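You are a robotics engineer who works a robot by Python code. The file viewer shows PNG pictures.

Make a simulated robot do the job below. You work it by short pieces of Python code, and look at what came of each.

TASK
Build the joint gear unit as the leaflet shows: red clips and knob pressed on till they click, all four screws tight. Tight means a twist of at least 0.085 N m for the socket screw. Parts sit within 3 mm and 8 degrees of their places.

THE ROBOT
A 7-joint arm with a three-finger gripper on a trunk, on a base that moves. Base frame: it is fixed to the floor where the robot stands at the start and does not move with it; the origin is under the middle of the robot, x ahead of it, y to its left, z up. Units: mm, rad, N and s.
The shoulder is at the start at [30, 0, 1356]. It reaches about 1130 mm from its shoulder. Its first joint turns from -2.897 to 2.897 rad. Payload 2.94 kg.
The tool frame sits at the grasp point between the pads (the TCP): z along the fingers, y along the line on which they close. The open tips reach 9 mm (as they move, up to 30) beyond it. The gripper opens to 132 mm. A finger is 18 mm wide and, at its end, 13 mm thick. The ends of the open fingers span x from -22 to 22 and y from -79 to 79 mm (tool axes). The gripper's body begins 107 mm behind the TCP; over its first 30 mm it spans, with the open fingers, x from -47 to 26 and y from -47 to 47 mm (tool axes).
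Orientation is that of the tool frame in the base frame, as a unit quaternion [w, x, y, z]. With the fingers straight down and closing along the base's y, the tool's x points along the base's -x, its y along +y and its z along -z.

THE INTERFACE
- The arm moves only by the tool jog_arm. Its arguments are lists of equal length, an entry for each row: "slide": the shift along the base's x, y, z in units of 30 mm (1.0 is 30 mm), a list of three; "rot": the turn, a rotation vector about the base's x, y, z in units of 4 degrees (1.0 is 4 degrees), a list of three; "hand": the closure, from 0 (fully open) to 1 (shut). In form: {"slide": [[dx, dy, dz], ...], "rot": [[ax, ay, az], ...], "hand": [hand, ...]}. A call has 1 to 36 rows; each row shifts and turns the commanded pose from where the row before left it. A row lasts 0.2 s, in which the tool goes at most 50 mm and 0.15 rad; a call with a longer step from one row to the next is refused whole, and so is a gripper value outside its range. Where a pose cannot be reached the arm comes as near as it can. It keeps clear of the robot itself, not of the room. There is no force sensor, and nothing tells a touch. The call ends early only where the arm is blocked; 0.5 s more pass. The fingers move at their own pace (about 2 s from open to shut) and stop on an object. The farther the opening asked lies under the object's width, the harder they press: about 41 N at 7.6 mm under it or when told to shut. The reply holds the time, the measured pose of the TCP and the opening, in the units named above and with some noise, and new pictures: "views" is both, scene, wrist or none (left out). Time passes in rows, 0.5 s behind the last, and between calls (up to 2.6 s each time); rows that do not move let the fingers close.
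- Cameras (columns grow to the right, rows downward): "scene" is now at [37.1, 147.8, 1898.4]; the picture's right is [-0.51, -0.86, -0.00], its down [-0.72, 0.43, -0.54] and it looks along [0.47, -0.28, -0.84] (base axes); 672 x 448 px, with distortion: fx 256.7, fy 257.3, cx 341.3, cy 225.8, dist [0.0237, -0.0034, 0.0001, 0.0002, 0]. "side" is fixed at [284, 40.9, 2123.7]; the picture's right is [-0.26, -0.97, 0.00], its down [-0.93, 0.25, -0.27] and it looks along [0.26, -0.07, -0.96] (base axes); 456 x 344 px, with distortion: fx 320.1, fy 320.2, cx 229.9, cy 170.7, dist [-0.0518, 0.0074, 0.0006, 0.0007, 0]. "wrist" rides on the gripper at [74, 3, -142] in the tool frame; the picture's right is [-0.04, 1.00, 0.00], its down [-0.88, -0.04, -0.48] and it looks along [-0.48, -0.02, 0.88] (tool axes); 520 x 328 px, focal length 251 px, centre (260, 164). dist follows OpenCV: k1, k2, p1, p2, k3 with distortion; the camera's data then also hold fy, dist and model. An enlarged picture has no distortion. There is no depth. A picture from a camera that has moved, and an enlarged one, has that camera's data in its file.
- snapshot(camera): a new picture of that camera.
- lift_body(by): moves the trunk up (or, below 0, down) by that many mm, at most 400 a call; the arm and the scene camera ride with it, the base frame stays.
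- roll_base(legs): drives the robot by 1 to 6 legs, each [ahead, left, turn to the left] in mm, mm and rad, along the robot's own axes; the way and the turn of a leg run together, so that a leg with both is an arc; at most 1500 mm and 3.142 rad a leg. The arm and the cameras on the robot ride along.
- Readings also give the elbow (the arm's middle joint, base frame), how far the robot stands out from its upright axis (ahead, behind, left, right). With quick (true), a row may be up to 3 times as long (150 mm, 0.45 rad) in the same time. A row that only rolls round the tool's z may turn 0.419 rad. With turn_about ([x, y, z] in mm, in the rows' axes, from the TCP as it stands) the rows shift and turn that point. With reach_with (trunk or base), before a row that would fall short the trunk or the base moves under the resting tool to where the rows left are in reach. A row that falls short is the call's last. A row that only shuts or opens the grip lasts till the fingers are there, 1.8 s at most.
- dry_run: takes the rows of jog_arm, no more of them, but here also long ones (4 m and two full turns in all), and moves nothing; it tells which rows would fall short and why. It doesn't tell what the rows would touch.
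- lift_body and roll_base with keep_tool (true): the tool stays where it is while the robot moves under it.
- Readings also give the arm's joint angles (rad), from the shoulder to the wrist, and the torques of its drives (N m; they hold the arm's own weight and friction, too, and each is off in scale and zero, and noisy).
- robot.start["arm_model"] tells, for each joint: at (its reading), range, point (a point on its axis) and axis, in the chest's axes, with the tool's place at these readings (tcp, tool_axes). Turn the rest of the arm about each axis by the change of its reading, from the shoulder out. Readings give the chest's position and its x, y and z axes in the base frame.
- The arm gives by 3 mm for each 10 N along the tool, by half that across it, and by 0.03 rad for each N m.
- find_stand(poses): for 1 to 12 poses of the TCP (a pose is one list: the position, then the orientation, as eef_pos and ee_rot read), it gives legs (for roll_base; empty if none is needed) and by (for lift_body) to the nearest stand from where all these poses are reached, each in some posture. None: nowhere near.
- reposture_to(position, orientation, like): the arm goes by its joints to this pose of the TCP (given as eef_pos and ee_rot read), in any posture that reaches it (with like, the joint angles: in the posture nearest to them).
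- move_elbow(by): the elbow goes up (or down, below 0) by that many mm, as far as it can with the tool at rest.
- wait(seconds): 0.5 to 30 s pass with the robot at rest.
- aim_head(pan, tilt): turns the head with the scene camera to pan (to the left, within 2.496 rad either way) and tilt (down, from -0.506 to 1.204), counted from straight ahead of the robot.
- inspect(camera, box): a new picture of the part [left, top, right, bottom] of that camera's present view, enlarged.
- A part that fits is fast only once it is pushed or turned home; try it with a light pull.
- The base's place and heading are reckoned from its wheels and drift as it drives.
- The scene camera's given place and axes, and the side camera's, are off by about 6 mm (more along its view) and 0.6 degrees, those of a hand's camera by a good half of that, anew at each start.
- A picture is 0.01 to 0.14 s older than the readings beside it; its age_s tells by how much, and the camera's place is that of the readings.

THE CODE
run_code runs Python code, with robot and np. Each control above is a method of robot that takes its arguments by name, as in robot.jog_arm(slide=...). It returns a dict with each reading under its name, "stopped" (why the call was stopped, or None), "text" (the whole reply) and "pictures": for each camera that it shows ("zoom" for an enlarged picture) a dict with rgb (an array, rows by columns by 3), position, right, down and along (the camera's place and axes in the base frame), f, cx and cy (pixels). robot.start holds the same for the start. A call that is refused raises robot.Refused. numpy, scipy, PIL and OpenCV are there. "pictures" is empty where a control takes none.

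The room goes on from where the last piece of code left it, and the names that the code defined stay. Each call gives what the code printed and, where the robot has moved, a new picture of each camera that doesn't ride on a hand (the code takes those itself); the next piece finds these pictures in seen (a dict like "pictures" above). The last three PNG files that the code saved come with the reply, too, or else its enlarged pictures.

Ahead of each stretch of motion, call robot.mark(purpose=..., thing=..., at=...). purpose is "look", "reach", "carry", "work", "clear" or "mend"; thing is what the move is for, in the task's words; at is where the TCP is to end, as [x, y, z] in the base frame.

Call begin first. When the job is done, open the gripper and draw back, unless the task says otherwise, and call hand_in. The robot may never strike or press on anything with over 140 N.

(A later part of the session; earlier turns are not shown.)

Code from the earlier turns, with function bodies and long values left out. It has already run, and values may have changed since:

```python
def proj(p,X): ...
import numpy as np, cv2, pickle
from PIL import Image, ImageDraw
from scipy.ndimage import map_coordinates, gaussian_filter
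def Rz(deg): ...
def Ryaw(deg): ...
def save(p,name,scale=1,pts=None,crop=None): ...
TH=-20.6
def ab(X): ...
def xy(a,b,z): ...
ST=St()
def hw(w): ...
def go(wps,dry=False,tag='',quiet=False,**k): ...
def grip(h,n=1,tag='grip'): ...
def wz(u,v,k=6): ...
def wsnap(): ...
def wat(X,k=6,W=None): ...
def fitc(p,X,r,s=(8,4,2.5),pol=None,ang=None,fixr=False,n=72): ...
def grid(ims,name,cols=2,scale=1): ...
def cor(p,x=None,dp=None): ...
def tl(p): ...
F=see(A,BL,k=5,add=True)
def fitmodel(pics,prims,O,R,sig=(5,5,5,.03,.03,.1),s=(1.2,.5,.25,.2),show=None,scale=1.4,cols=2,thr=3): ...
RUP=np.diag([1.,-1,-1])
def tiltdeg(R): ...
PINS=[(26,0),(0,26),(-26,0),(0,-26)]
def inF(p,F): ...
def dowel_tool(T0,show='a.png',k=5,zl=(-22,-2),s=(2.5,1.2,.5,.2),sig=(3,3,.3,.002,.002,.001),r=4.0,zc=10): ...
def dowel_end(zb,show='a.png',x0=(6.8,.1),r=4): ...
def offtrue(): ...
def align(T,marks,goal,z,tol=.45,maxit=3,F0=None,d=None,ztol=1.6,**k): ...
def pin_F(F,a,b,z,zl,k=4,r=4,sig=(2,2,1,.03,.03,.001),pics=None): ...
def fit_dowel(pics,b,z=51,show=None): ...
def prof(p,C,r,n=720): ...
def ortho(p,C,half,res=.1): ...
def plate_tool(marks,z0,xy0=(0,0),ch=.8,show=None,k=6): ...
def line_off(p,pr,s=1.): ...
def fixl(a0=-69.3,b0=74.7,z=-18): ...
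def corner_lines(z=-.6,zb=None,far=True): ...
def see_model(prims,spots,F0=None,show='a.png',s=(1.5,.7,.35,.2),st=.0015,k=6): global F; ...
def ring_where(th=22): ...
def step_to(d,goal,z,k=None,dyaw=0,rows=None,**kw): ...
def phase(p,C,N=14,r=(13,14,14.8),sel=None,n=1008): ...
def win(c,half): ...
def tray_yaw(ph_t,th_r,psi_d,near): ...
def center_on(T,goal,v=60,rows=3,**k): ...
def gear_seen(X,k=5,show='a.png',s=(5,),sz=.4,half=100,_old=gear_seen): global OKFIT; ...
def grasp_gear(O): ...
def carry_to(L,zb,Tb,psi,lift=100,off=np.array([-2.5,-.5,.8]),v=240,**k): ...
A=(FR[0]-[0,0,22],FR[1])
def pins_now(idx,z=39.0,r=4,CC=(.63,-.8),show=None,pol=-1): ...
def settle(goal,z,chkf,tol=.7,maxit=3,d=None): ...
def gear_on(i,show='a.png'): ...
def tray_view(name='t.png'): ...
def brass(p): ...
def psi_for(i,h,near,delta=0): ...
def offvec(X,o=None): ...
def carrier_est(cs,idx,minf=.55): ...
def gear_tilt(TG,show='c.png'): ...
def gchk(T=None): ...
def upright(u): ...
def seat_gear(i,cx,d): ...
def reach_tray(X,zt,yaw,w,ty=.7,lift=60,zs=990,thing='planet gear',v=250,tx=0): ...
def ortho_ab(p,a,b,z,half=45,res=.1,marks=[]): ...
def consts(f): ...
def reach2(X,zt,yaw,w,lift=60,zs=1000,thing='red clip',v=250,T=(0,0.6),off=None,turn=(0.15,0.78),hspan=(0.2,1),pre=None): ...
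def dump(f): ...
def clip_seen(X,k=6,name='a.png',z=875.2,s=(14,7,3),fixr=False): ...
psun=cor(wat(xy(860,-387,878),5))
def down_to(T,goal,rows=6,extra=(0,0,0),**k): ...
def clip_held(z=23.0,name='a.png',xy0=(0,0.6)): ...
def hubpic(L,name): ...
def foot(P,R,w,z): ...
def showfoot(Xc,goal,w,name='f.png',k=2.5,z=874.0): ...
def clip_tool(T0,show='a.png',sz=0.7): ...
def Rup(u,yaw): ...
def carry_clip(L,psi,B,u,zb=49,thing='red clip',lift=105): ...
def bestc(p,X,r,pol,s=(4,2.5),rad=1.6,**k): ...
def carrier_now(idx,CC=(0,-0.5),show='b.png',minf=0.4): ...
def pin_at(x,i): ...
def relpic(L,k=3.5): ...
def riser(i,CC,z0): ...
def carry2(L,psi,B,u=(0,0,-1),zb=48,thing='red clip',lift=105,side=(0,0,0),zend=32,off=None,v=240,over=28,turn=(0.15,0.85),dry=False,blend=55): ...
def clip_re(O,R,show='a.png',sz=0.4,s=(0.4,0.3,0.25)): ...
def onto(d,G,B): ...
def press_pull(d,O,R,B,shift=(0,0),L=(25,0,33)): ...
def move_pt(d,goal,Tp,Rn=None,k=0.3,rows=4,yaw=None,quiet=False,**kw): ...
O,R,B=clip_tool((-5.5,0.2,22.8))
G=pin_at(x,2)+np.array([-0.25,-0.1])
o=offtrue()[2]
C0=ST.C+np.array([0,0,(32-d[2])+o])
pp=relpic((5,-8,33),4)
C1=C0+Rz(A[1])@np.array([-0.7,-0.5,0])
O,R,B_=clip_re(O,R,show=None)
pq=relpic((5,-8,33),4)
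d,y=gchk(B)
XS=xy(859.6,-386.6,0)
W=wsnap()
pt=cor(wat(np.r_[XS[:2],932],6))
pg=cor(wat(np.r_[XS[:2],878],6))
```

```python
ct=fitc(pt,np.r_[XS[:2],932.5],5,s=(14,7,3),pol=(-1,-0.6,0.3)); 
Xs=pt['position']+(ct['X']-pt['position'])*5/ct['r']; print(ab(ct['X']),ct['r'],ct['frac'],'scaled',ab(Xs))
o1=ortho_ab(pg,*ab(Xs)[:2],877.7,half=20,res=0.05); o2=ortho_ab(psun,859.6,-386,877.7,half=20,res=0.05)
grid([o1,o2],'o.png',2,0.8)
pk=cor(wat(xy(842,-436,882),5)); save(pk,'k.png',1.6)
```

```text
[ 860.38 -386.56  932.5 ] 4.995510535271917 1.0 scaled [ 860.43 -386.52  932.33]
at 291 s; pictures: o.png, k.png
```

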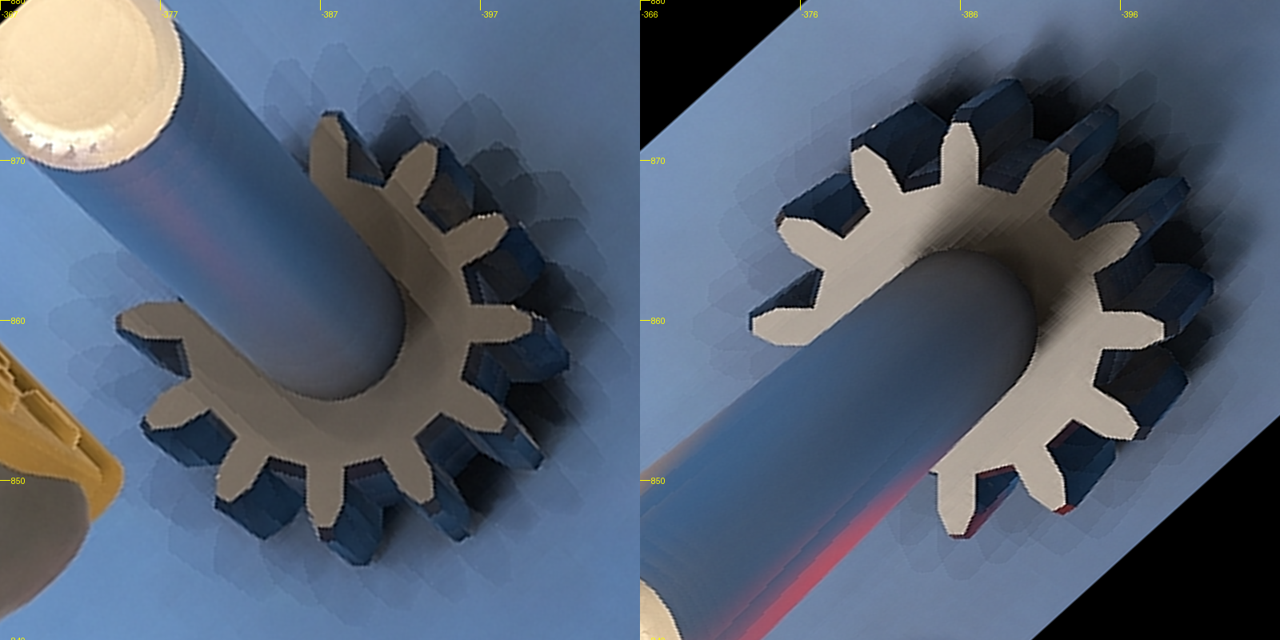

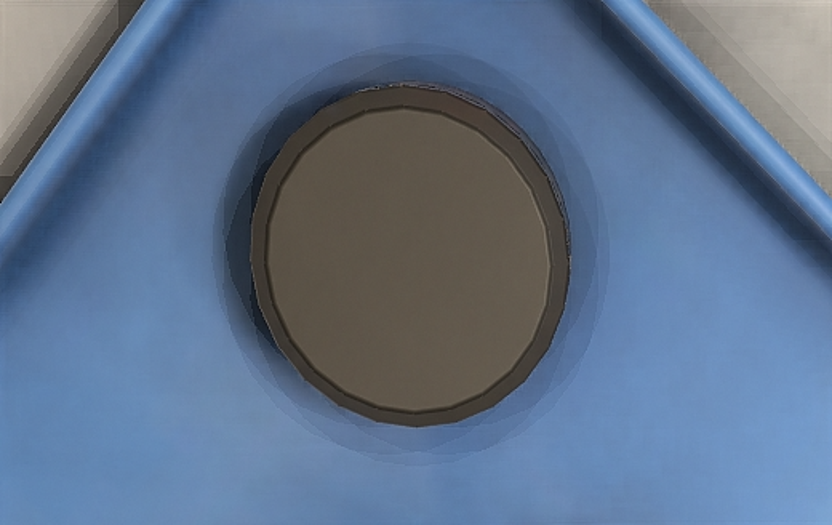

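```python
ck=fitc(pk,xy(842,-436,880.5),18.5,s=(20,8,3),pol=(0,0,1)); print('knob',ab(ck['X']),ck['r'],ck['frac']); KN=ck['X'].copy()
def sun_prims(teeth=range(12)):
    PR=[]
    for k in teeth:
        Rk=Rz(30*k)
        for sg in (1,-1):
            PR.append(dict(t='l',a=Rk@np.array([9.6,sg*1.12,0]),b=Rk@np.array([11.0,sg*1.12,0]),out=Rk@np.array([0,sg,0]),n=3,pol=(-1,-0.5,0.4)))
            PR.append(dict(t='l',a=Rk@np.array([11.6,sg*0.98,0]),b=Rk@np.array([12.6,sg*0.55,0]),out=Rk@np.array([0,sg,0]),n=2,pol=(-1,-0.5,0.4)))
    return PR
SUNTOP=dict(t='c',c=(0,0,54.7),r=5,pol=(-1,-0.6,0.3))
O,R,inf=fitmodel([pg],sun_prims([2,3,4,5,6,7,8,9,10,11]),np.r_[Xs[:2],877.7],Rz(TH),sig=(2,2,0.5,0.002,0.002,0.1),s=(0.8,0.4,0.25),show='a.png',scale=2,cols=1,thr=2)
print(ab(O),np.degrees(np.arctan2(R[1,0],R[0,0]))-TH,inf)
Tt=pt['Rt'].T@(ct['X']-pt['P']); print(Tt,pt['P']-ST.C)
robot.mark(purpose='reach',thing='sun gear',at=np.r_[ct['X'][:2],941.5].round(1).tolist())
down_to(Tt,(0,1.3,9.0),rows=6,extra=(0.4,0,0.8))
pt=cor(wat(ct['X'],6)); ct=fitc(pt,ct['X'],5,s=(14,7,3),pol=(-1,-0.6,0.3)); Tt=pt['Rt'].T@(ct['X']-pt['P']); print(Tt,ct['r'],ct['frac'],pt['P']-ST.C)
save(pt,'b.png',1.5,pts=[(ct['E'],'lime')])
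```

```text
knob [ 841.11 -437.4   880.5 ] 17.74639563627116 0.8472222222222222
[ 860.09 -387.12  878.69] -0.4902148253299998 {'n': 85, 'inl': np.float64(0.96), 'rms': np.float64(0.048), 'sd': array([0.1 , 0.04, 0.36, 0.  , 0.  , 0.  ])}
[ 0.3   1.96 45.61] [-2.85 -1.47  3.82]
 t=292.2 p=[ 670.9 -664.7  939.8] err=[-2.18 -0.54  1.31] yaw=24.49 (cmd 24.40) tilt=[0. 0.] w=25.6 tq=[-0.91, -41.15, -26.41, -11.16, 0.08, 0.14, -0.26] q=[0.552, 0.81, 0.44, 0.998, 0.002, 0.887, -0.99] trunk=-320.0
[1.38 1.4  8.36] 4.955215188970541 0.875 [-2.32 -0.39  2.37]
at 292 s; pictures: scene, side, a.png, b.png
```

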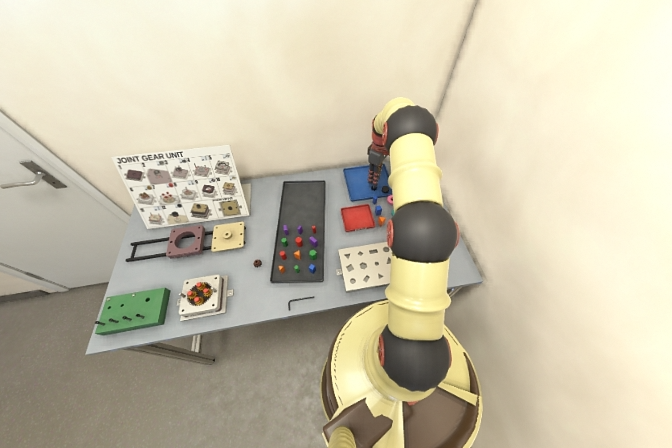

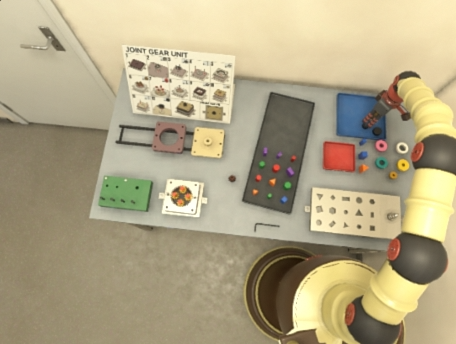

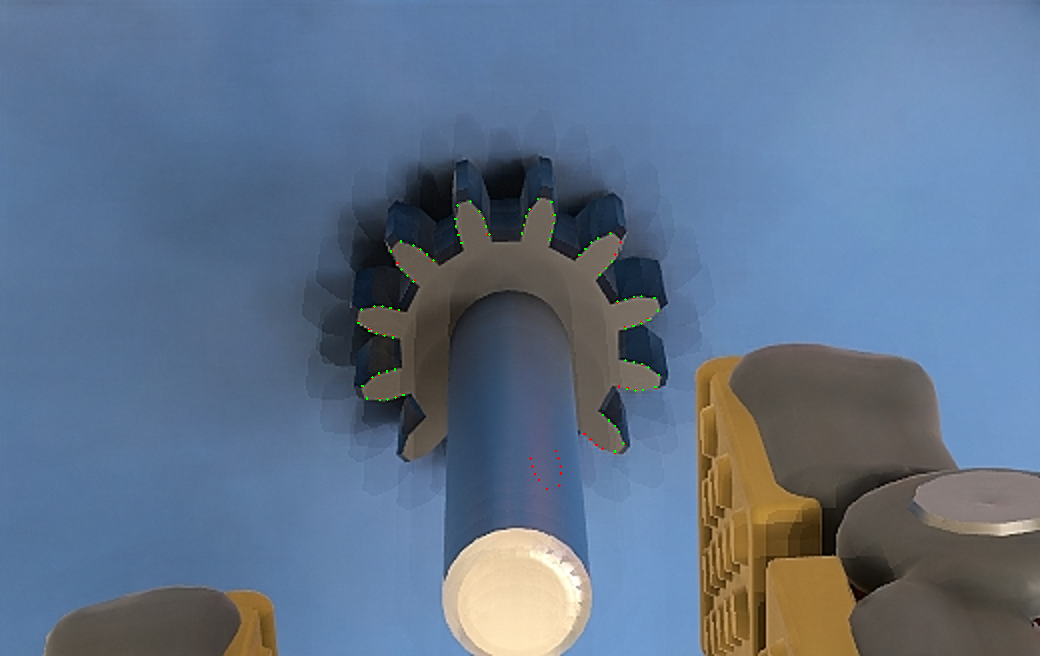

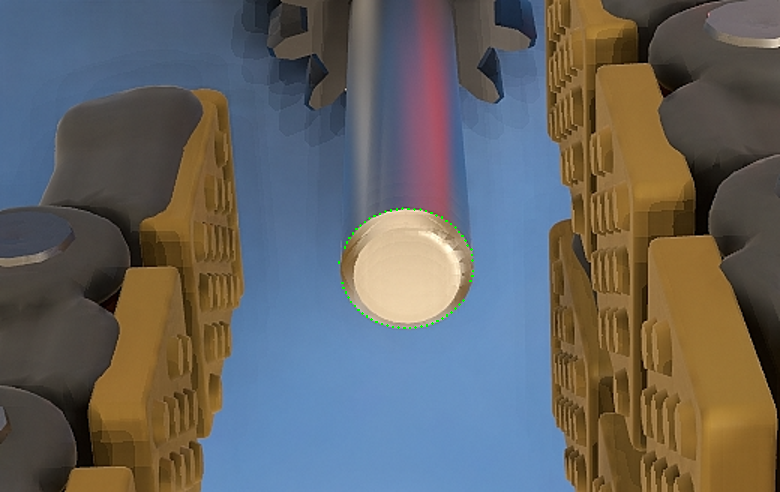

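```python
down_to(Tt,(0.6,1.4,8.36),rows=2,quiet=True)
grip(hw(1.5))
def sun_tool(O0,R0,show='a.png',s=(1.6,0.8,0.4,0.25),teeth=(-3,-2,-1,0,1,2,3),sig=(2,2,0.6,0.02,0.02,0.15),top=True):
    W=tl(wsnap())
    pg=tl(wz(*proj(W,O0+R0@np.array([0,0,15]))[0],5)); pt=tl(wz(*proj(W,O0+R0@np.array([0,0,45]))[0],6))
    ph=np.degrees(np.arctan2(R0[1,0],R0[0,0]))
    PR=sun_prims(teeth)+[dict(t='s',c=(0,0),r=5,z=(6,22),n=8)]
    if top: PR+= [dict(t='c',c=(0,0,54.2),r=5,pol=None,ang=np.r_[np.arange(-40,41,8),np.arange(140,221,8)])]
    O,R,inf=fitmodel([pg,pt],PR,O0,R0,sig=sig,s=s,show=show,scale=1.6,cols=1,thr=2)
    print('sun gear top in tool',O.round(2),'tilt',tiltdeg(R),'tooth at %.1f'%np.degrees(np.arctan2(-R[1,0],R[0,0])),inf['n'],inf['inl'],inf['rms'])
    return O,R
W=tl(wsnap()); pg=tl(wz(*proj(W,np.array([0,1.3,45.]))[0],4)); save(pg,'b.png',2)
```

```text
grip t=294.4 p=[ 668.7 -666.9  940.9] err=[-3.67 -2.42  2.41] yaw=24.37 (cmd 24.40) tilt=[0. 0.] w=6.6 tq=[-0.55, -39.99, -26.46, -11.18, 0.09, -0.08, -0.34] q=[0.553, 0.812, 0.44, 0.998, 0.003, 0.888, -0.991] trunk=-320.0
at 294 s; pictures: scene, side, b.png
```

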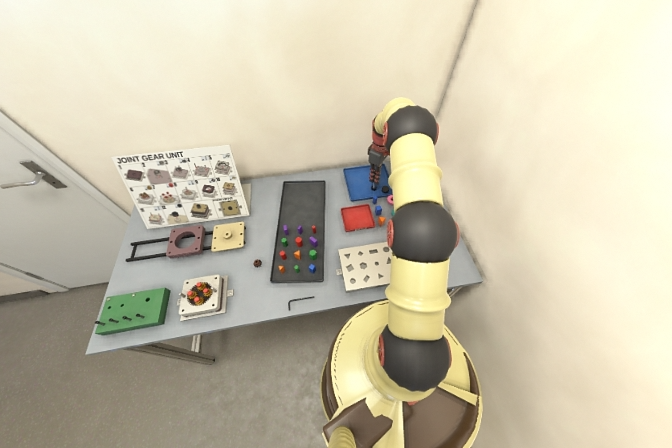

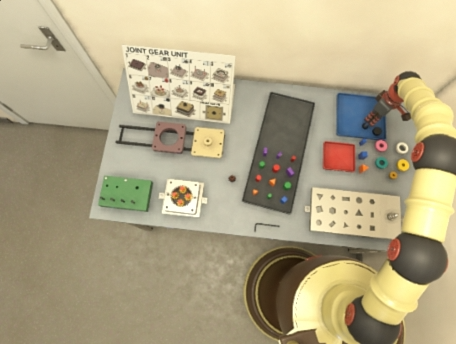

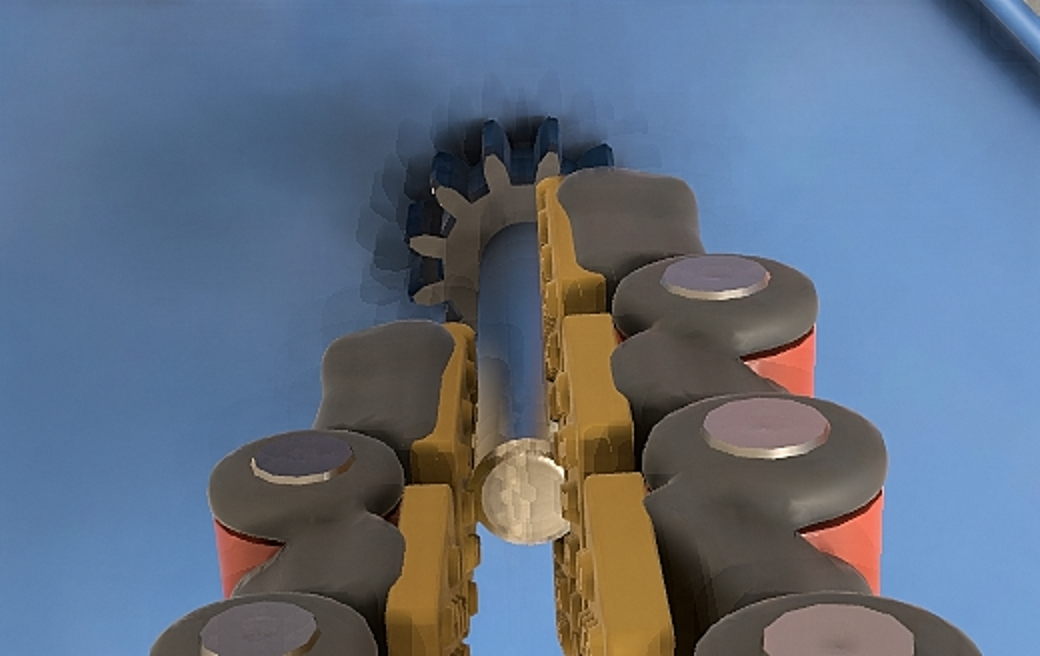

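```python
def sun_tool(O0,R0,show='a.png',s=(1.2,0.7,0.4,0.25),teeth=(0,1,2,3),sig=(2,2,0.6,0.02,0.02,0.15),pol=(-1,-0.5,0.4)):
    W=tl(wsnap())
    pg=tl(wz(*proj(W,O0+R0@np.array([0,0,22]))[0],5))
    PR=sun_prims(teeth)
    for q in PR: q['pol']=pol
    PR+=[dict(t='c',c=(0,0,54.0),r=5,pol=None,ang=np.r_[np.arange(-15,46,6),np.arange(150,221,6)])]
    O,R,inf=fitmodel([pg],PR,O0,R0,sig=sig,s=s,show=show,scale=2,cols=1,thr=2)
    print('sun gear top in tool',O.round(2),'tilt',tiltdeg(R),'tooth at %.1f'%np.degrees(np.arctan2(-R[1,0],R[0,0])),inf['n'],inf['inl'],inf['rms'],inf['sd'])
    return O,R
OS,RS=sun_tool(np.array([0,1.5,62.8]),RUP@Rz(14))
```

```text
sun gear top in tool [ 0.51  1.76 62.43] tilt [-0.2 -0.2] tooth at 15.2 60 1.0 0.046 [0.11 0.03 0.26 0.   0.   0.  ]
at 294 s; pictures: a.png
```

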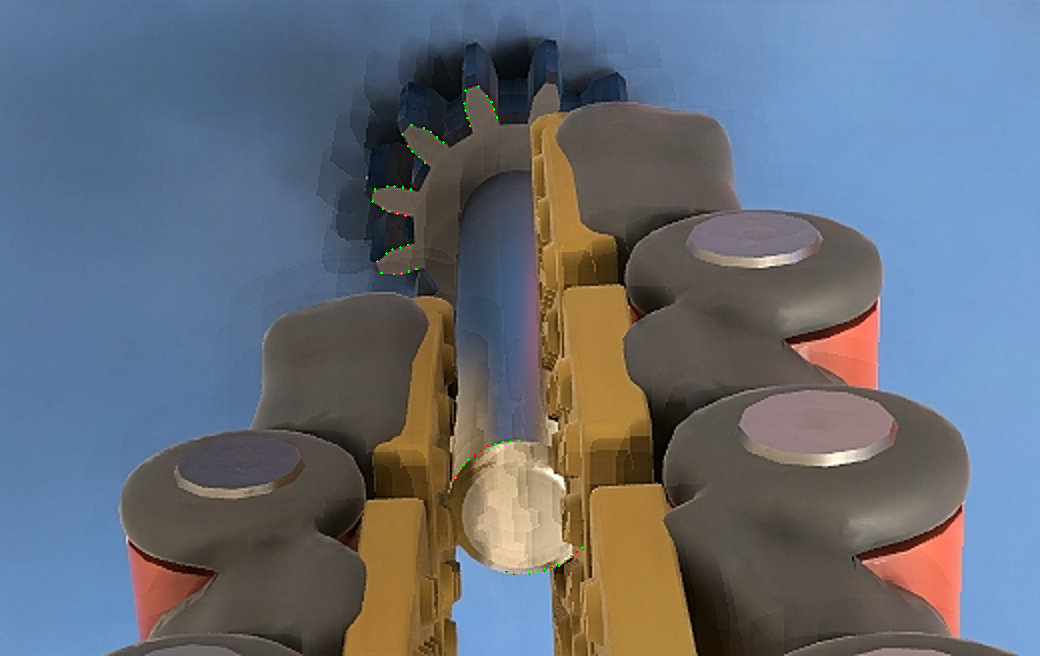

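```python
BS=OS+RS@np.array([0,0,-12.3])
carry2((0.6,-0.7),43.8,BS,(0,0,-1),zb=45,thing='sun gear',zend=10,over=36,lift=100)
OS2,RS2=sun_tool(OS,RS,s=(0.5,0.3,0.25),pol=None)
d,y=gchk(BS)
XC=carrier_now([2,3],CC=(0.6,-0.7),minf=0.5,show='b.png')
```

```text
t=300.4 p=[ 563.   150.  1004.1] err=[-5.13 -0.56  1.93] yaw=22.73 (cmd 23.04) tilt=[-0.16  0.2 ] w=6.3 tq=[-1.14, -36.9, -26.24, -10.57, 0.0, 0.03, -0.25] q=[-0.688, 0.539, 0.515, 1.25, 0.0, 0.836, 0.281] trunk=-320.0
sun gear top in tool [ 0.59  1.76 62.21] tilt [-0.24 -0.17] tooth at 15.2 60 0.97 0.036 [0.11 0.03 0.24 0.   0.   0.  ]
part in plate frame [ 0.67  0.43 43.45]  radial 0.71 tang -0.36 | frame [471.97 338.73 885.68] -20.89 | P-C r,t,z -4.18 2.68 1.70
   hand yaw to ring 43.6 off [-3.67  1.88  1.15]
  pin 2 [-25.63  -0.59  41.6 ] 0.89
  pin 3 [  0.25 -26.96  41.6 ] 0.97
carrier [ 0.43 -0.89 -0.51] 2
at 300 s; pictures: scene, side, a.png, w.png, b.png
```

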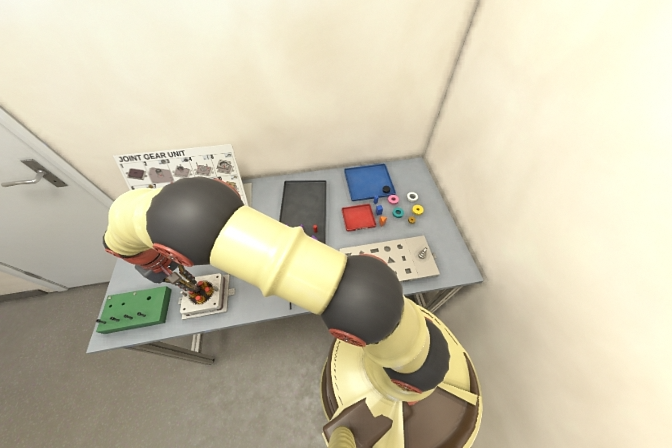

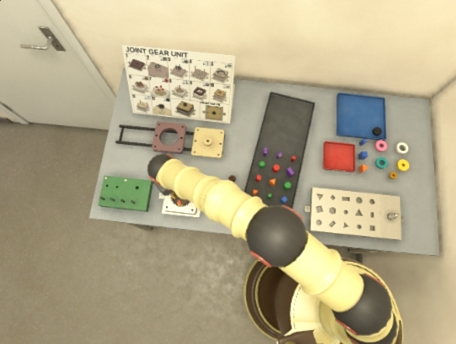

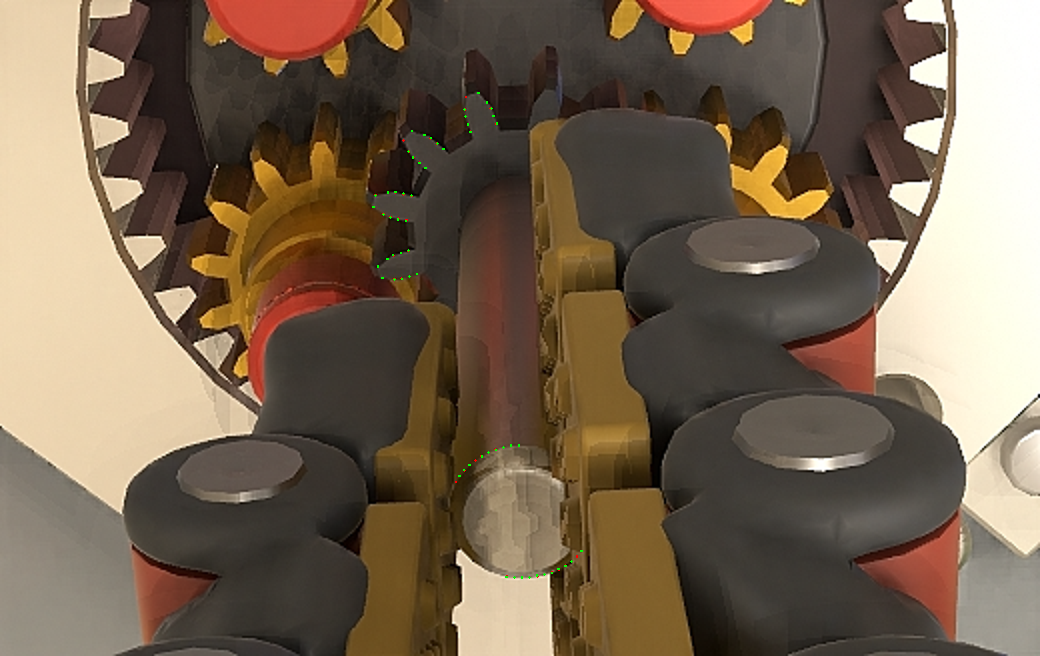

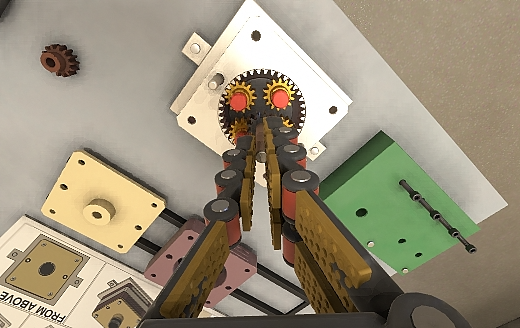

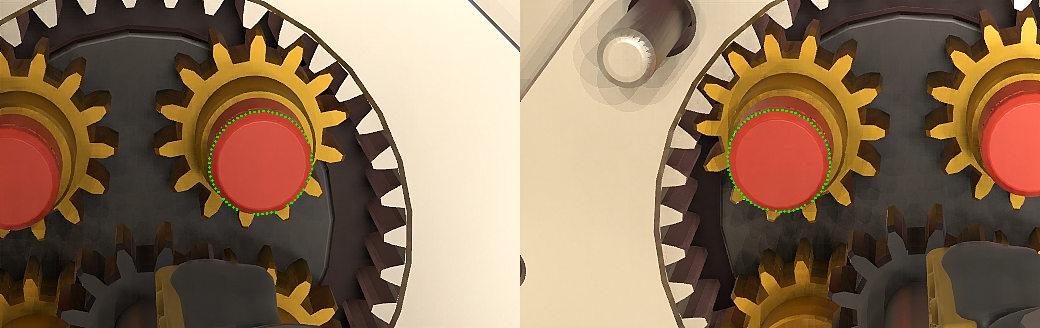

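```python
pA=inF(wz(*proj(inF(ST.W,F),np.array([0,0,22.]))[0],4),F)
def planet_prims(teeth):
    PR=[]
    for k in teeth:
        Rk=Rz(360/14*k)
        for sg in (1,-1):
            PR.append(dict(t='l',a=Rk@np.array([11.6,sg*1.12,0]),b=Rk@np.array([13.0,sg*1.12,0]),out=Rk@np.array([0,sg,0]),n=3,pol=(-1,-0.7,0.2)))
            PR.append(dict(t='l',a=Rk@np.array([13.6,sg*0.98,0]),b=Rk@np.array([14.6,sg*0.55,0]),out=Rk@np.array([0,sg,0]),n=2,pol=(-1,-0.7,0.2)))
    return PR
PL={}
for i in range(4):
    c=pin_at(XC,i); rad=np.degrees(np.arctan2(PINS[i][1],PINS[i][0]))
    p=inF(wz(*proj(inF(ST.W,F),np.r_[c,22.])[0],6),F); best=None
    for dph in (-5,0,5):
        O_,R_,inf=fitmodel([p],planet_prims(range(14)),np.r_[c,22.],Rz(rad+180+180/14+dph),sig=(.6,.6,.05,.001,.001,.1),s=(0.7,0.4,0.25),thr=4)
        if best is None or inf['inl']*inf['n']>best[2]['inl']*best[2]['n']: best=(O_,R_,inf)
    O_,R_,inf=best; ph=np.degrees(np.arctan2(R_[1,0],R_[0,0])); PL[i]=(O_,ph)
    print(i,O_.round(2),'gap off axis %.1f'%((ph-rad-180-180/14+180)%360-180),inf['n'],inf['inl'])
def outline(C,ph,N,r0):
    P=[]
    for k in range(N):
        Rk=Rz(ph+360/N*k)
        q=[(r0-2.9,-1.13),(r0-0.8,-1.13),(r0+0.9,-0.45),(r0+0.9,0.45),(r0-0.8,1.13),(r0-2.9,1.13)]
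        P+= [C[:2]+Rk[:2,:2]@np.array(t) for t in q]
    return np.array(P+P[:1])
from PIL import ImageDraw
def meshplot(cs,phs):
    im=Image.new('RGB',(900,900),'white'); D=ImageDraw.Draw(im)
    f=lambda P:[(450-14*y,450-14*x) for x,y in P]
    for i,(O_,ph) in PL.items(): D.line(f(outline(O_,ph,14,14)),fill='orange',width=2)
    D.line(f(outline(np.array(cs),phs,12,12)),fill='black',width=2); im.save('m.png')
meshplot(XC[:2],-1.2); save(pA,'a.png',2,pts=[(proj(pA,np.c_[outline(O_,ph,14,14),np.full(85,22.)]),'blue') for O_,ph in PL.values()])
```

```text
0 [26.07 -1.64 22.01] gap off axis 6.9 61 0.93
1 [ 0.77 24.27 22.  ] gap off axis 5.0 23 0.91
2 [-25.61  -0.56  22.04] gap off axis 0.3 132 0.98
3 [ -0.02 -26.76  22.04] gap off axis 0.6 127 0.94
at 300 s; pictures: m.png, a.png
```

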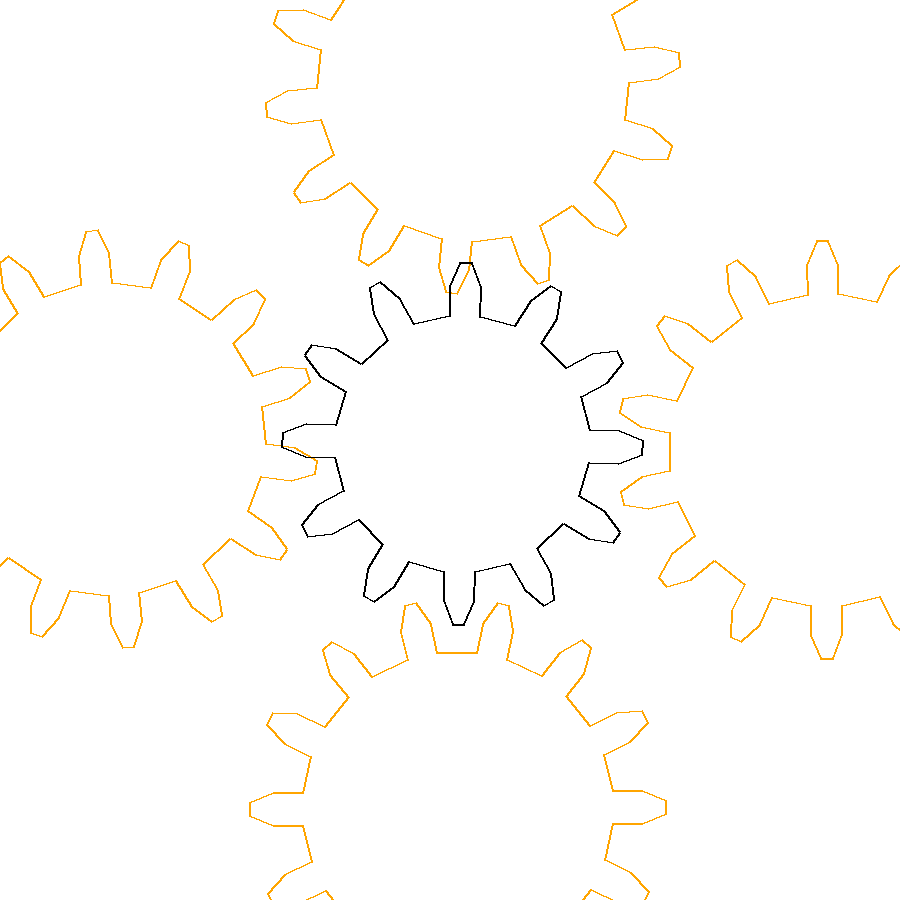

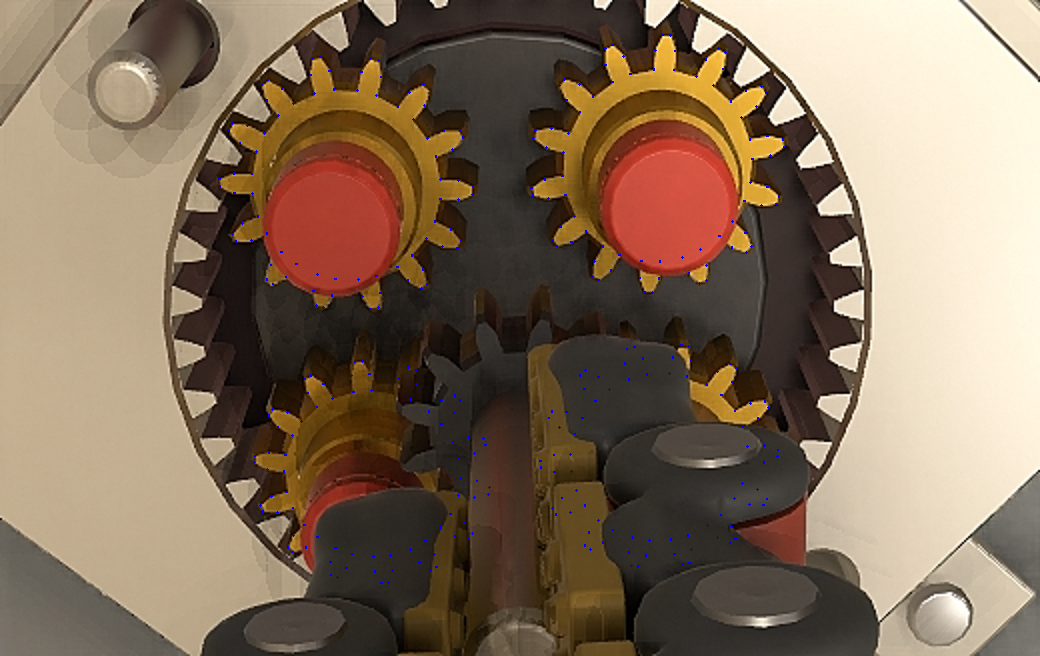

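```python
from matplotlib.path import Path as _P
def dens(P,st=0.15):
    out=[]
    for a_,b_ in zip(P[:-1],P[1:]):
        n=max(1,int(np.linalg.norm(b_-a_)/st)); out+= [a_+(b_-a_)*t for t in np.arange(n)/n]
    return np.array(out)
print('ok')
```

```text
Traceback (most recent call last):
  File "code153", line 1, in <module>
    from matplotlib.path import Path as _P
ModuleNotFoundError: No module named 'matplotlib'
at 300 s; pictures: none, as the robot has not moved
```

```python
from scipy.ndimage import distance_transform_edt as edt
def dens(P,st=0.15):
    out=[]
    for a_,b_ in zip(P[:-1],P[1:]):
        n=max(1,int(np.linalg.norm(b_-a_)/st)); out+= [a_+(b_-a_)*t for t in np.arange(n)/n]
    return np.array(out)
res=0.04; N=1000
im=Image.new('L',(N,N),0); D=ImageDraw.Draw(im)
for i,(O_,ph) in PL.items(): D.polygon([(N/2+x/res,N/2+y/res) for x,y in outline(O_,ph,14,14)],fill=1)
M=np.array(im)>0; SD=(edt(~M)-edt(M))*res
S0=dens(outline(np.zeros(2),0,12,12)); S0=S0[np.linalg.norm(S0,axis=1)>10]
def clear(x,y,ph):
    Q=S0@Rz(ph)[:2,:2].T+[x,y]
    return map_coordinates(SD,[N/2+Q[:,1]/res,N/2+Q[:,0]/res],order=1).min()
rs=sorted([(clear(x,y,ph),x,y,ph) for x in np.arange(-1,2.01,0.2) for y in np.arange(-2.6,0.6,0.2) for ph in np.arange(-10,2,0.5)],reverse=True)
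print(np.array(rs[:8]).round(2))
g=np.array([r for r in rs if r[0]>0]); print(len(g),g.mean(0),g.min(0),g.max(0))
meshplot(rs[0][1:3],rs[0][3])
```

```text
[[ 0.73  1.   -2.   -6.  ]
 [ 0.73  0.8  -2.   -5.  ]
 [ 0.72  1.   -1.8  -6.5 ]
 [ 0.7   1.   -2.   -5.5 ]
 [ 0.7   1.2  -2.   -6.5 ]
 [ 0.67  1.2  -2.   -7.  ]
 [ 0.65  1.2  -1.8  -7.  ]
 [ 0.65  0.8  -2.   -4.5 ]]
810 [ 0.24  0.83 -1.78 -5.9 ] [  0.   -0.2  -2.6 -10. ] [ 0.73  2.   -0.6  -0.5 ]
at 300 s; pictures: m.png
```

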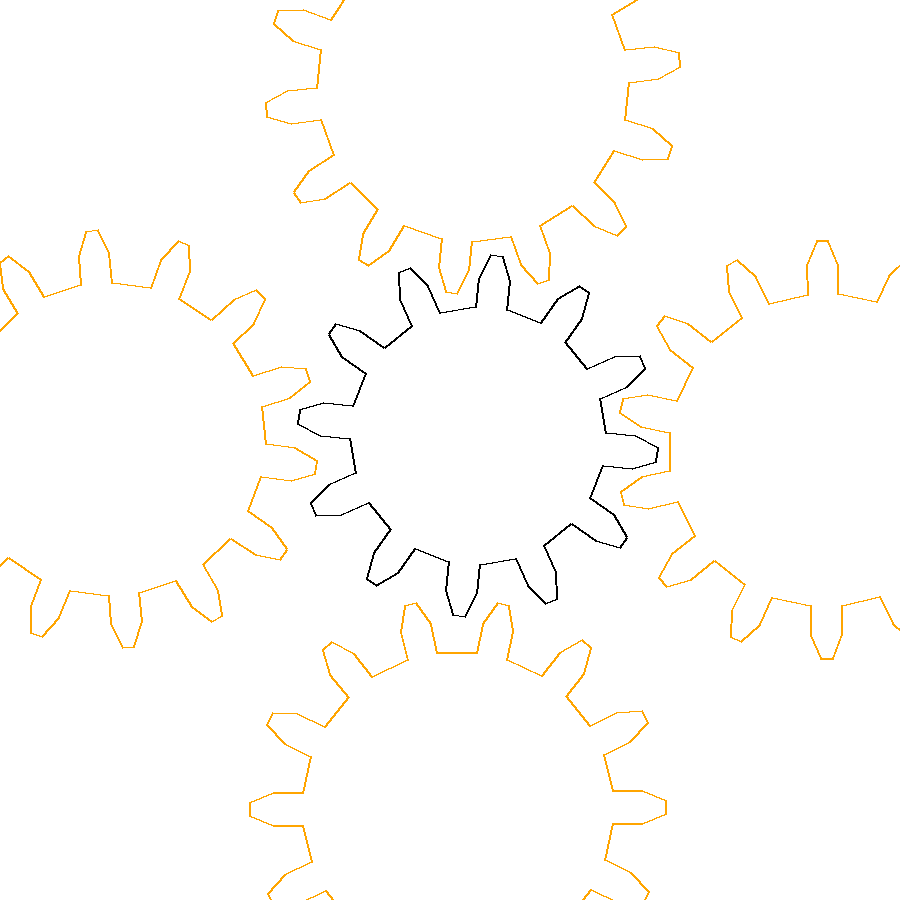

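```python
G=np.array([0.9,-1.85])
ny=ST.yaw-4.8
move_pt(d,(G[0],G[1],24.5),BS,Rn=Ryaw(ny),yaw=ny,k=0.6,rows=7)
d,y=gchk(BS); print('phase',y+180+15.2-240,'clear',clear(d[0],d[1],y+180+15.2-240))
```

```text
t=302.2 p=[565.4 149.7 985.8] err=[-2.49  0.78  2.32] yaw=18.30 (cmd 18.24) tilt=[-0.07  0.45] w=6.3 tq=[-0.58, -37.59, -25.9, -10.88, -0.07, 0.06, -0.31] q=[-0.684, 0.56, 0.525, 1.243, 0.002, 0.812, 0.354] trunk=-320.0
part in plate frame [ 2.03 -0.69 25.28]  radial 0.46 tang -2.09 | frame [472.86 340.16 886.36] -20.79 | P-C r,t,z -1.58 1.82 2.88
   hand yaw to ring 39.0 off [-2.74  1.11  1.66]
phase -5.780962393573162 clear -0.7628995738093516
at 302 s; pictures: scene, side, w.png
```

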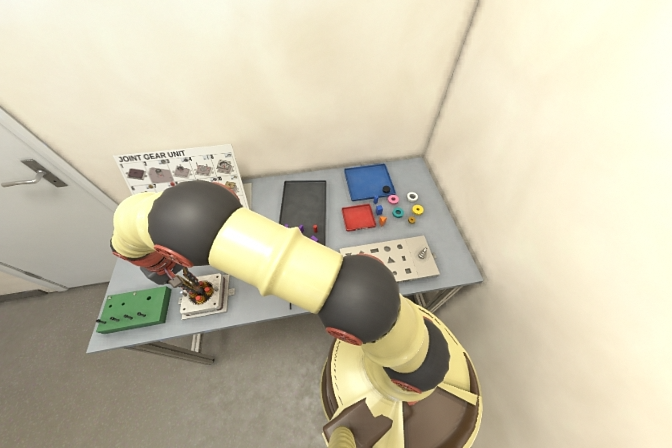

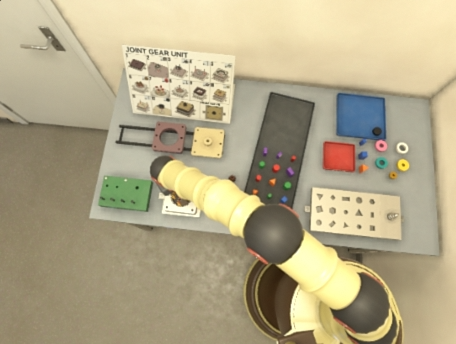

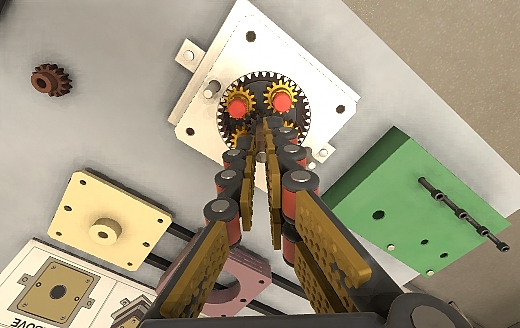

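```python
move_pt(d,(G[0],G[1],23.3),BS,k=0.1,rows=3)
d,y=gchk(BS); print('phase',y+180+15.2-240,'clear',clear(d[0],d[1],y+180+15.2-240))
```

```text
t=303.0 p=[563.6 148.  985. ] err=[-3.03 -0.35  3.4 ] yaw=18.30 (cmd 18.24) tilt=[-0.07  0.45] w=6.3 tq=[-0.98, -36.15, -25.5, -11.19, -0.06, -0.01, -0.27] q=[-0.684, 0.56, 0.527, 1.246, 0.002, 0.806, 0.354] trunk=-320.0
part in plate frame [ 1.68 -1.47 24.21]  radial -0.39 tang -2.19 | frame [472.   339.79 885.8 ] -20.79 | P-C r,t,z -1.95 1.90 3.15
   hand yaw to ring 39.0 off [-2.35  0.6   2.47]
phase -5.768323516889893 clear 0.06327694302052098
at 303 s; pictures: scene, side, w.png
```

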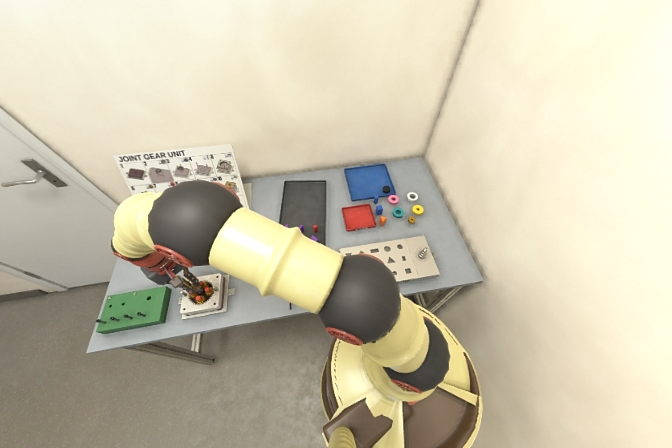

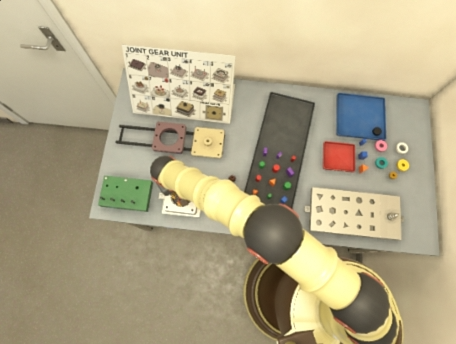

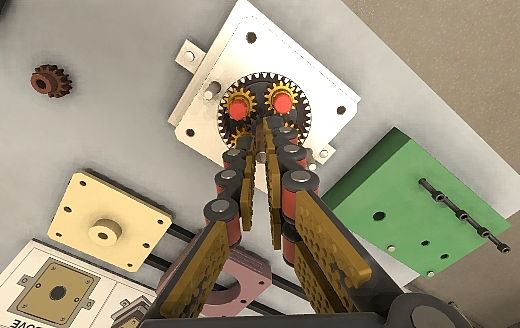

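```python
robot.mark(purpose='carry',thing='sun gear',at=(ST.p+np.array([0,0,-14])).round(1).tolist())
C1=ST.C+Rz(A[1])@np.array([-0.7,-0.3,-1.2])
go([C1,C1+np.array([0,0,-5.0])],minrows=5,blend=0.5)
d,y=gchk(BS); print('phase',y+180+15.2-240,'clear',clear(d[0],d[1],y+180+15.2-240))
OS2,RS2=sun_tool(OS,RS,s=(0.6,0.3,0.25),pol=None)
```

```text
t=304.2 p=[562.6 147.2 978.3] err=[-3.27 -1.11  2.9 ] yaw=18.30 (cmd 18.24) tilt=[0.06 0.36] w=6.3 tq=[0.11, -35.58, -24.51, -9.76, -0.1, 0.37, -0.28] q=[-0.684, 0.564, 0.532, 1.248, 0.005, 0.792, 0.353] trunk=-320.0
part in plate frame [ 0.97 -1.9  17.19]  radial -1.12 tang -1.81 | frame [471.95 339.01 886.5 ] -20.77 | P-C r,t,z -2.89 1.40 3.02
   hand yaw to ring 39.0 off [-2.6   0.51  1.65]
phase -5.7514519090168505 clear 0.6991898010175922
sun gear top in tool [ 0.66  1.78 62.01] tilt [-0.22 -0.19] tooth at 15.2 56 0.98 0.04 [0.11 0.03 0.26 0.   0.   0.  ]
at 304 s; pictures: scene, side, w.png, a.png
```

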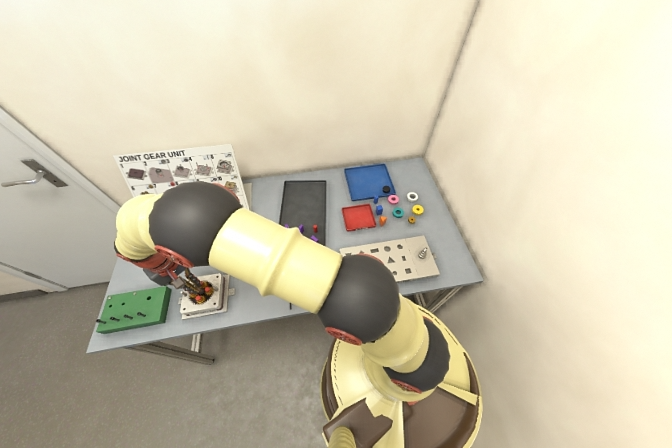

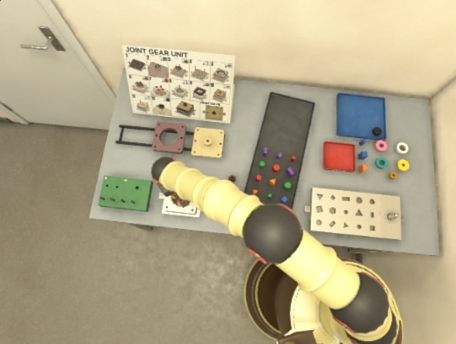

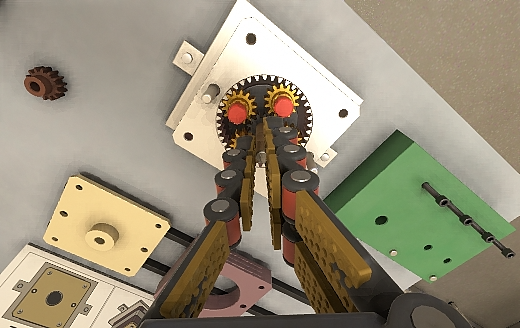

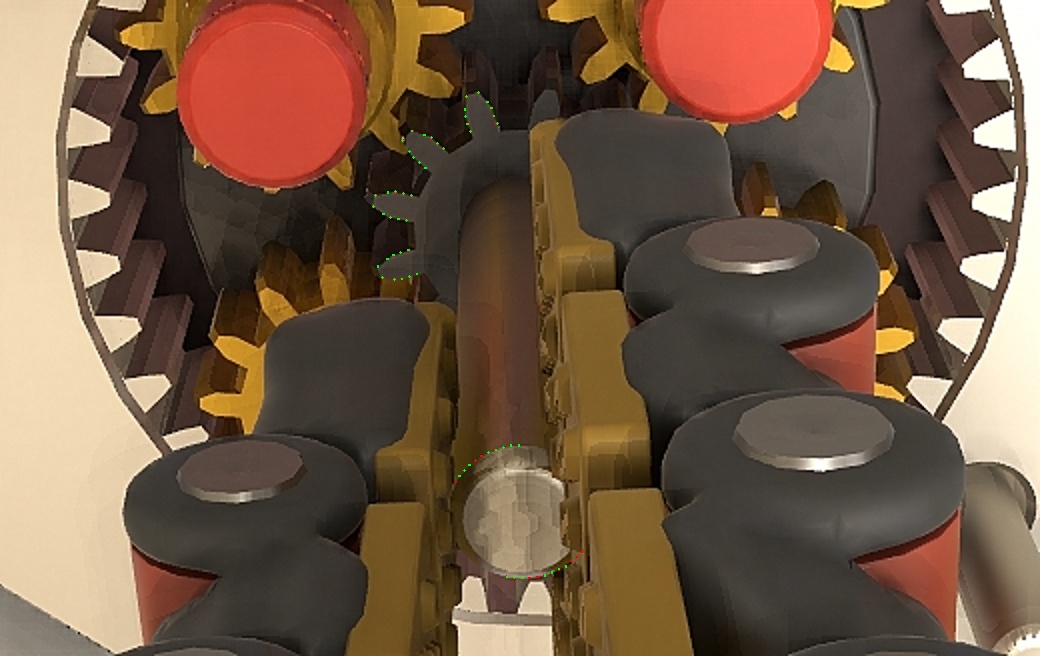

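```python
ny=ST.yaw+2.5
move_pt(d,(0.5,-0.8,8.8),BS,Rn=Ryaw(ny),yaw=ny,k=0.0,rows=5)
OS2,RS2=sun_tool(OS,RS,s=(0.6,0.3,0.25),pol=None)
d,y=gchk(OS2); print('phase',y+180+15.2-240)
```

```text
t=305.5 p=[561.9 149.9 971.1] err=[-3.99  0.35  4.09] yaw=20.51 (cmd 20.74) tilt=[-0.11 -0.02] w=6.3 tq=[-1.81, -33.81, -24.04, -9.87, 0.19, -0.33, -0.27] q=[-0.688, 0.576, 0.536, 1.243, -0.003, 0.784, 0.323] trunk=-320.0
sun gear top in tool [ 0.73  1.76 61.98] tilt [-0.28 -0.17] tooth at 15.1 57 0.95 0.036 [0.11 0.03 0.27 0.   0.   0.  ]
part in plate frame [ 0.49 -1.68 23.42]  radial -1.18 tang -1.28 | frame [471.6  340.27 885.74] -20.69 | P-C r,t,z -2.71 2.37 4.15
   hand yaw to ring 41.2 off [-3.36  0.43  3.53]
phase -3.602922574389254
at 306 s; pictures: scene, side, a.png, w.png
```

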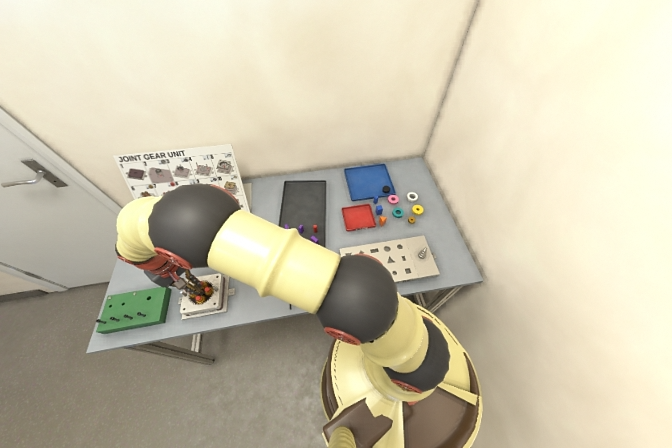

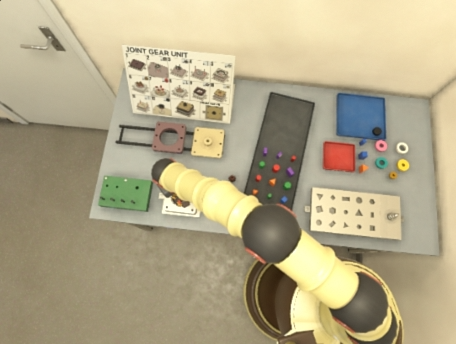

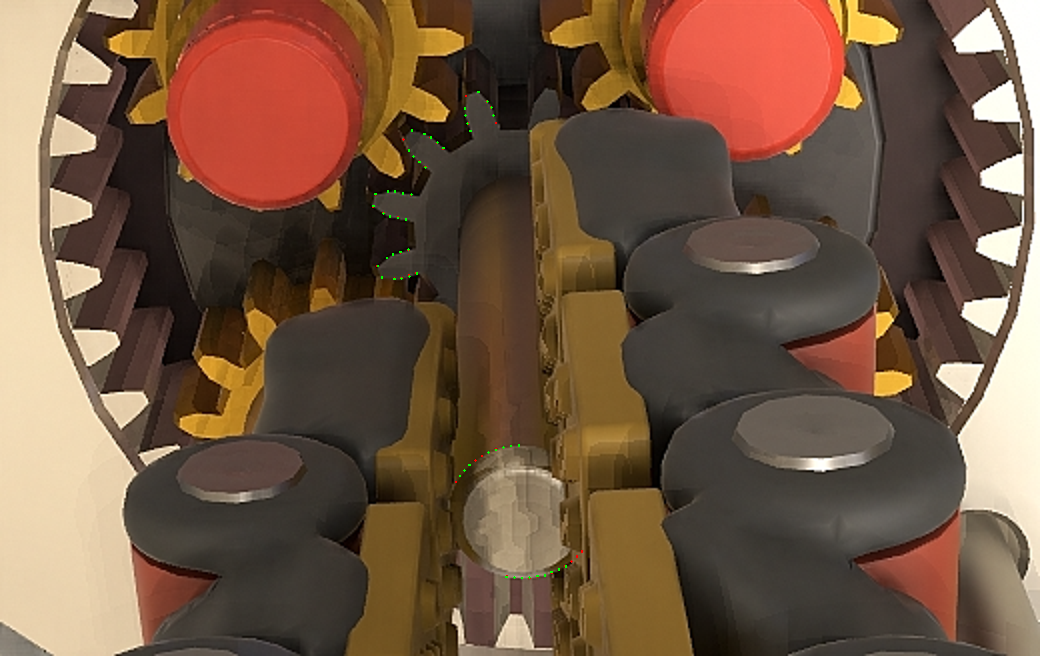

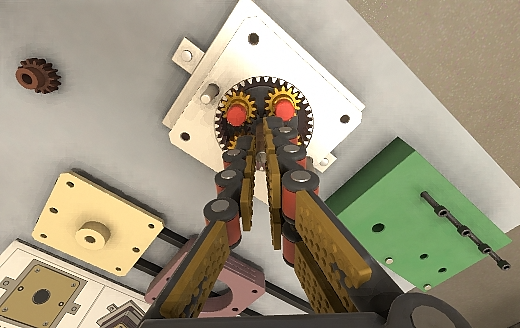

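```python
robot.mark(purpose='clear',thing='sun gear',at=(ST.p+np.array([0,0,50])).round(1).tolist())
grip(hw(12))
OS2,RS2=sun_tool(OS2,RS2,s=(1.0,0.5,0.25),pol=None,sig=(2,2,0.6,0.04,0.04,0.15))
d,y=gchk(OS2)
```

```text
grip t=306.4 p=[563.1 148.5 969.8] err=[-2.79 -1.05  2.79] yaw=20.51 (cmd 20.74) tilt=[ 0.04 -0.23] w=11.8 tq=[-0.53, -36.9, -25.57, -9.89, 0.18, 0.08, -0.29] q=[-0.688, 0.574, 0.539, 1.244, -0.003, 0.775, 0.321] trunk=-320.0
sun gear top in tool [ 0.33  0.98 61.35] tilt [0.4  1.15] tooth at 14.9 51 0.84 0.045 [0.14 0.03 0.34 0.   0.   0.  ]
part in plate frame [ 0.99 -1.15 21.61]  radial -0.48 tang -1.44 | frame [472.95 338.58 886.38] -20.90 | P-C r,t,z -3.12 1.01 2.34
   hand yaw to ring 41.5 off [-3.07  1.15  1.09]
at 306 s; pictures: scene, side, a.png, w.png
```

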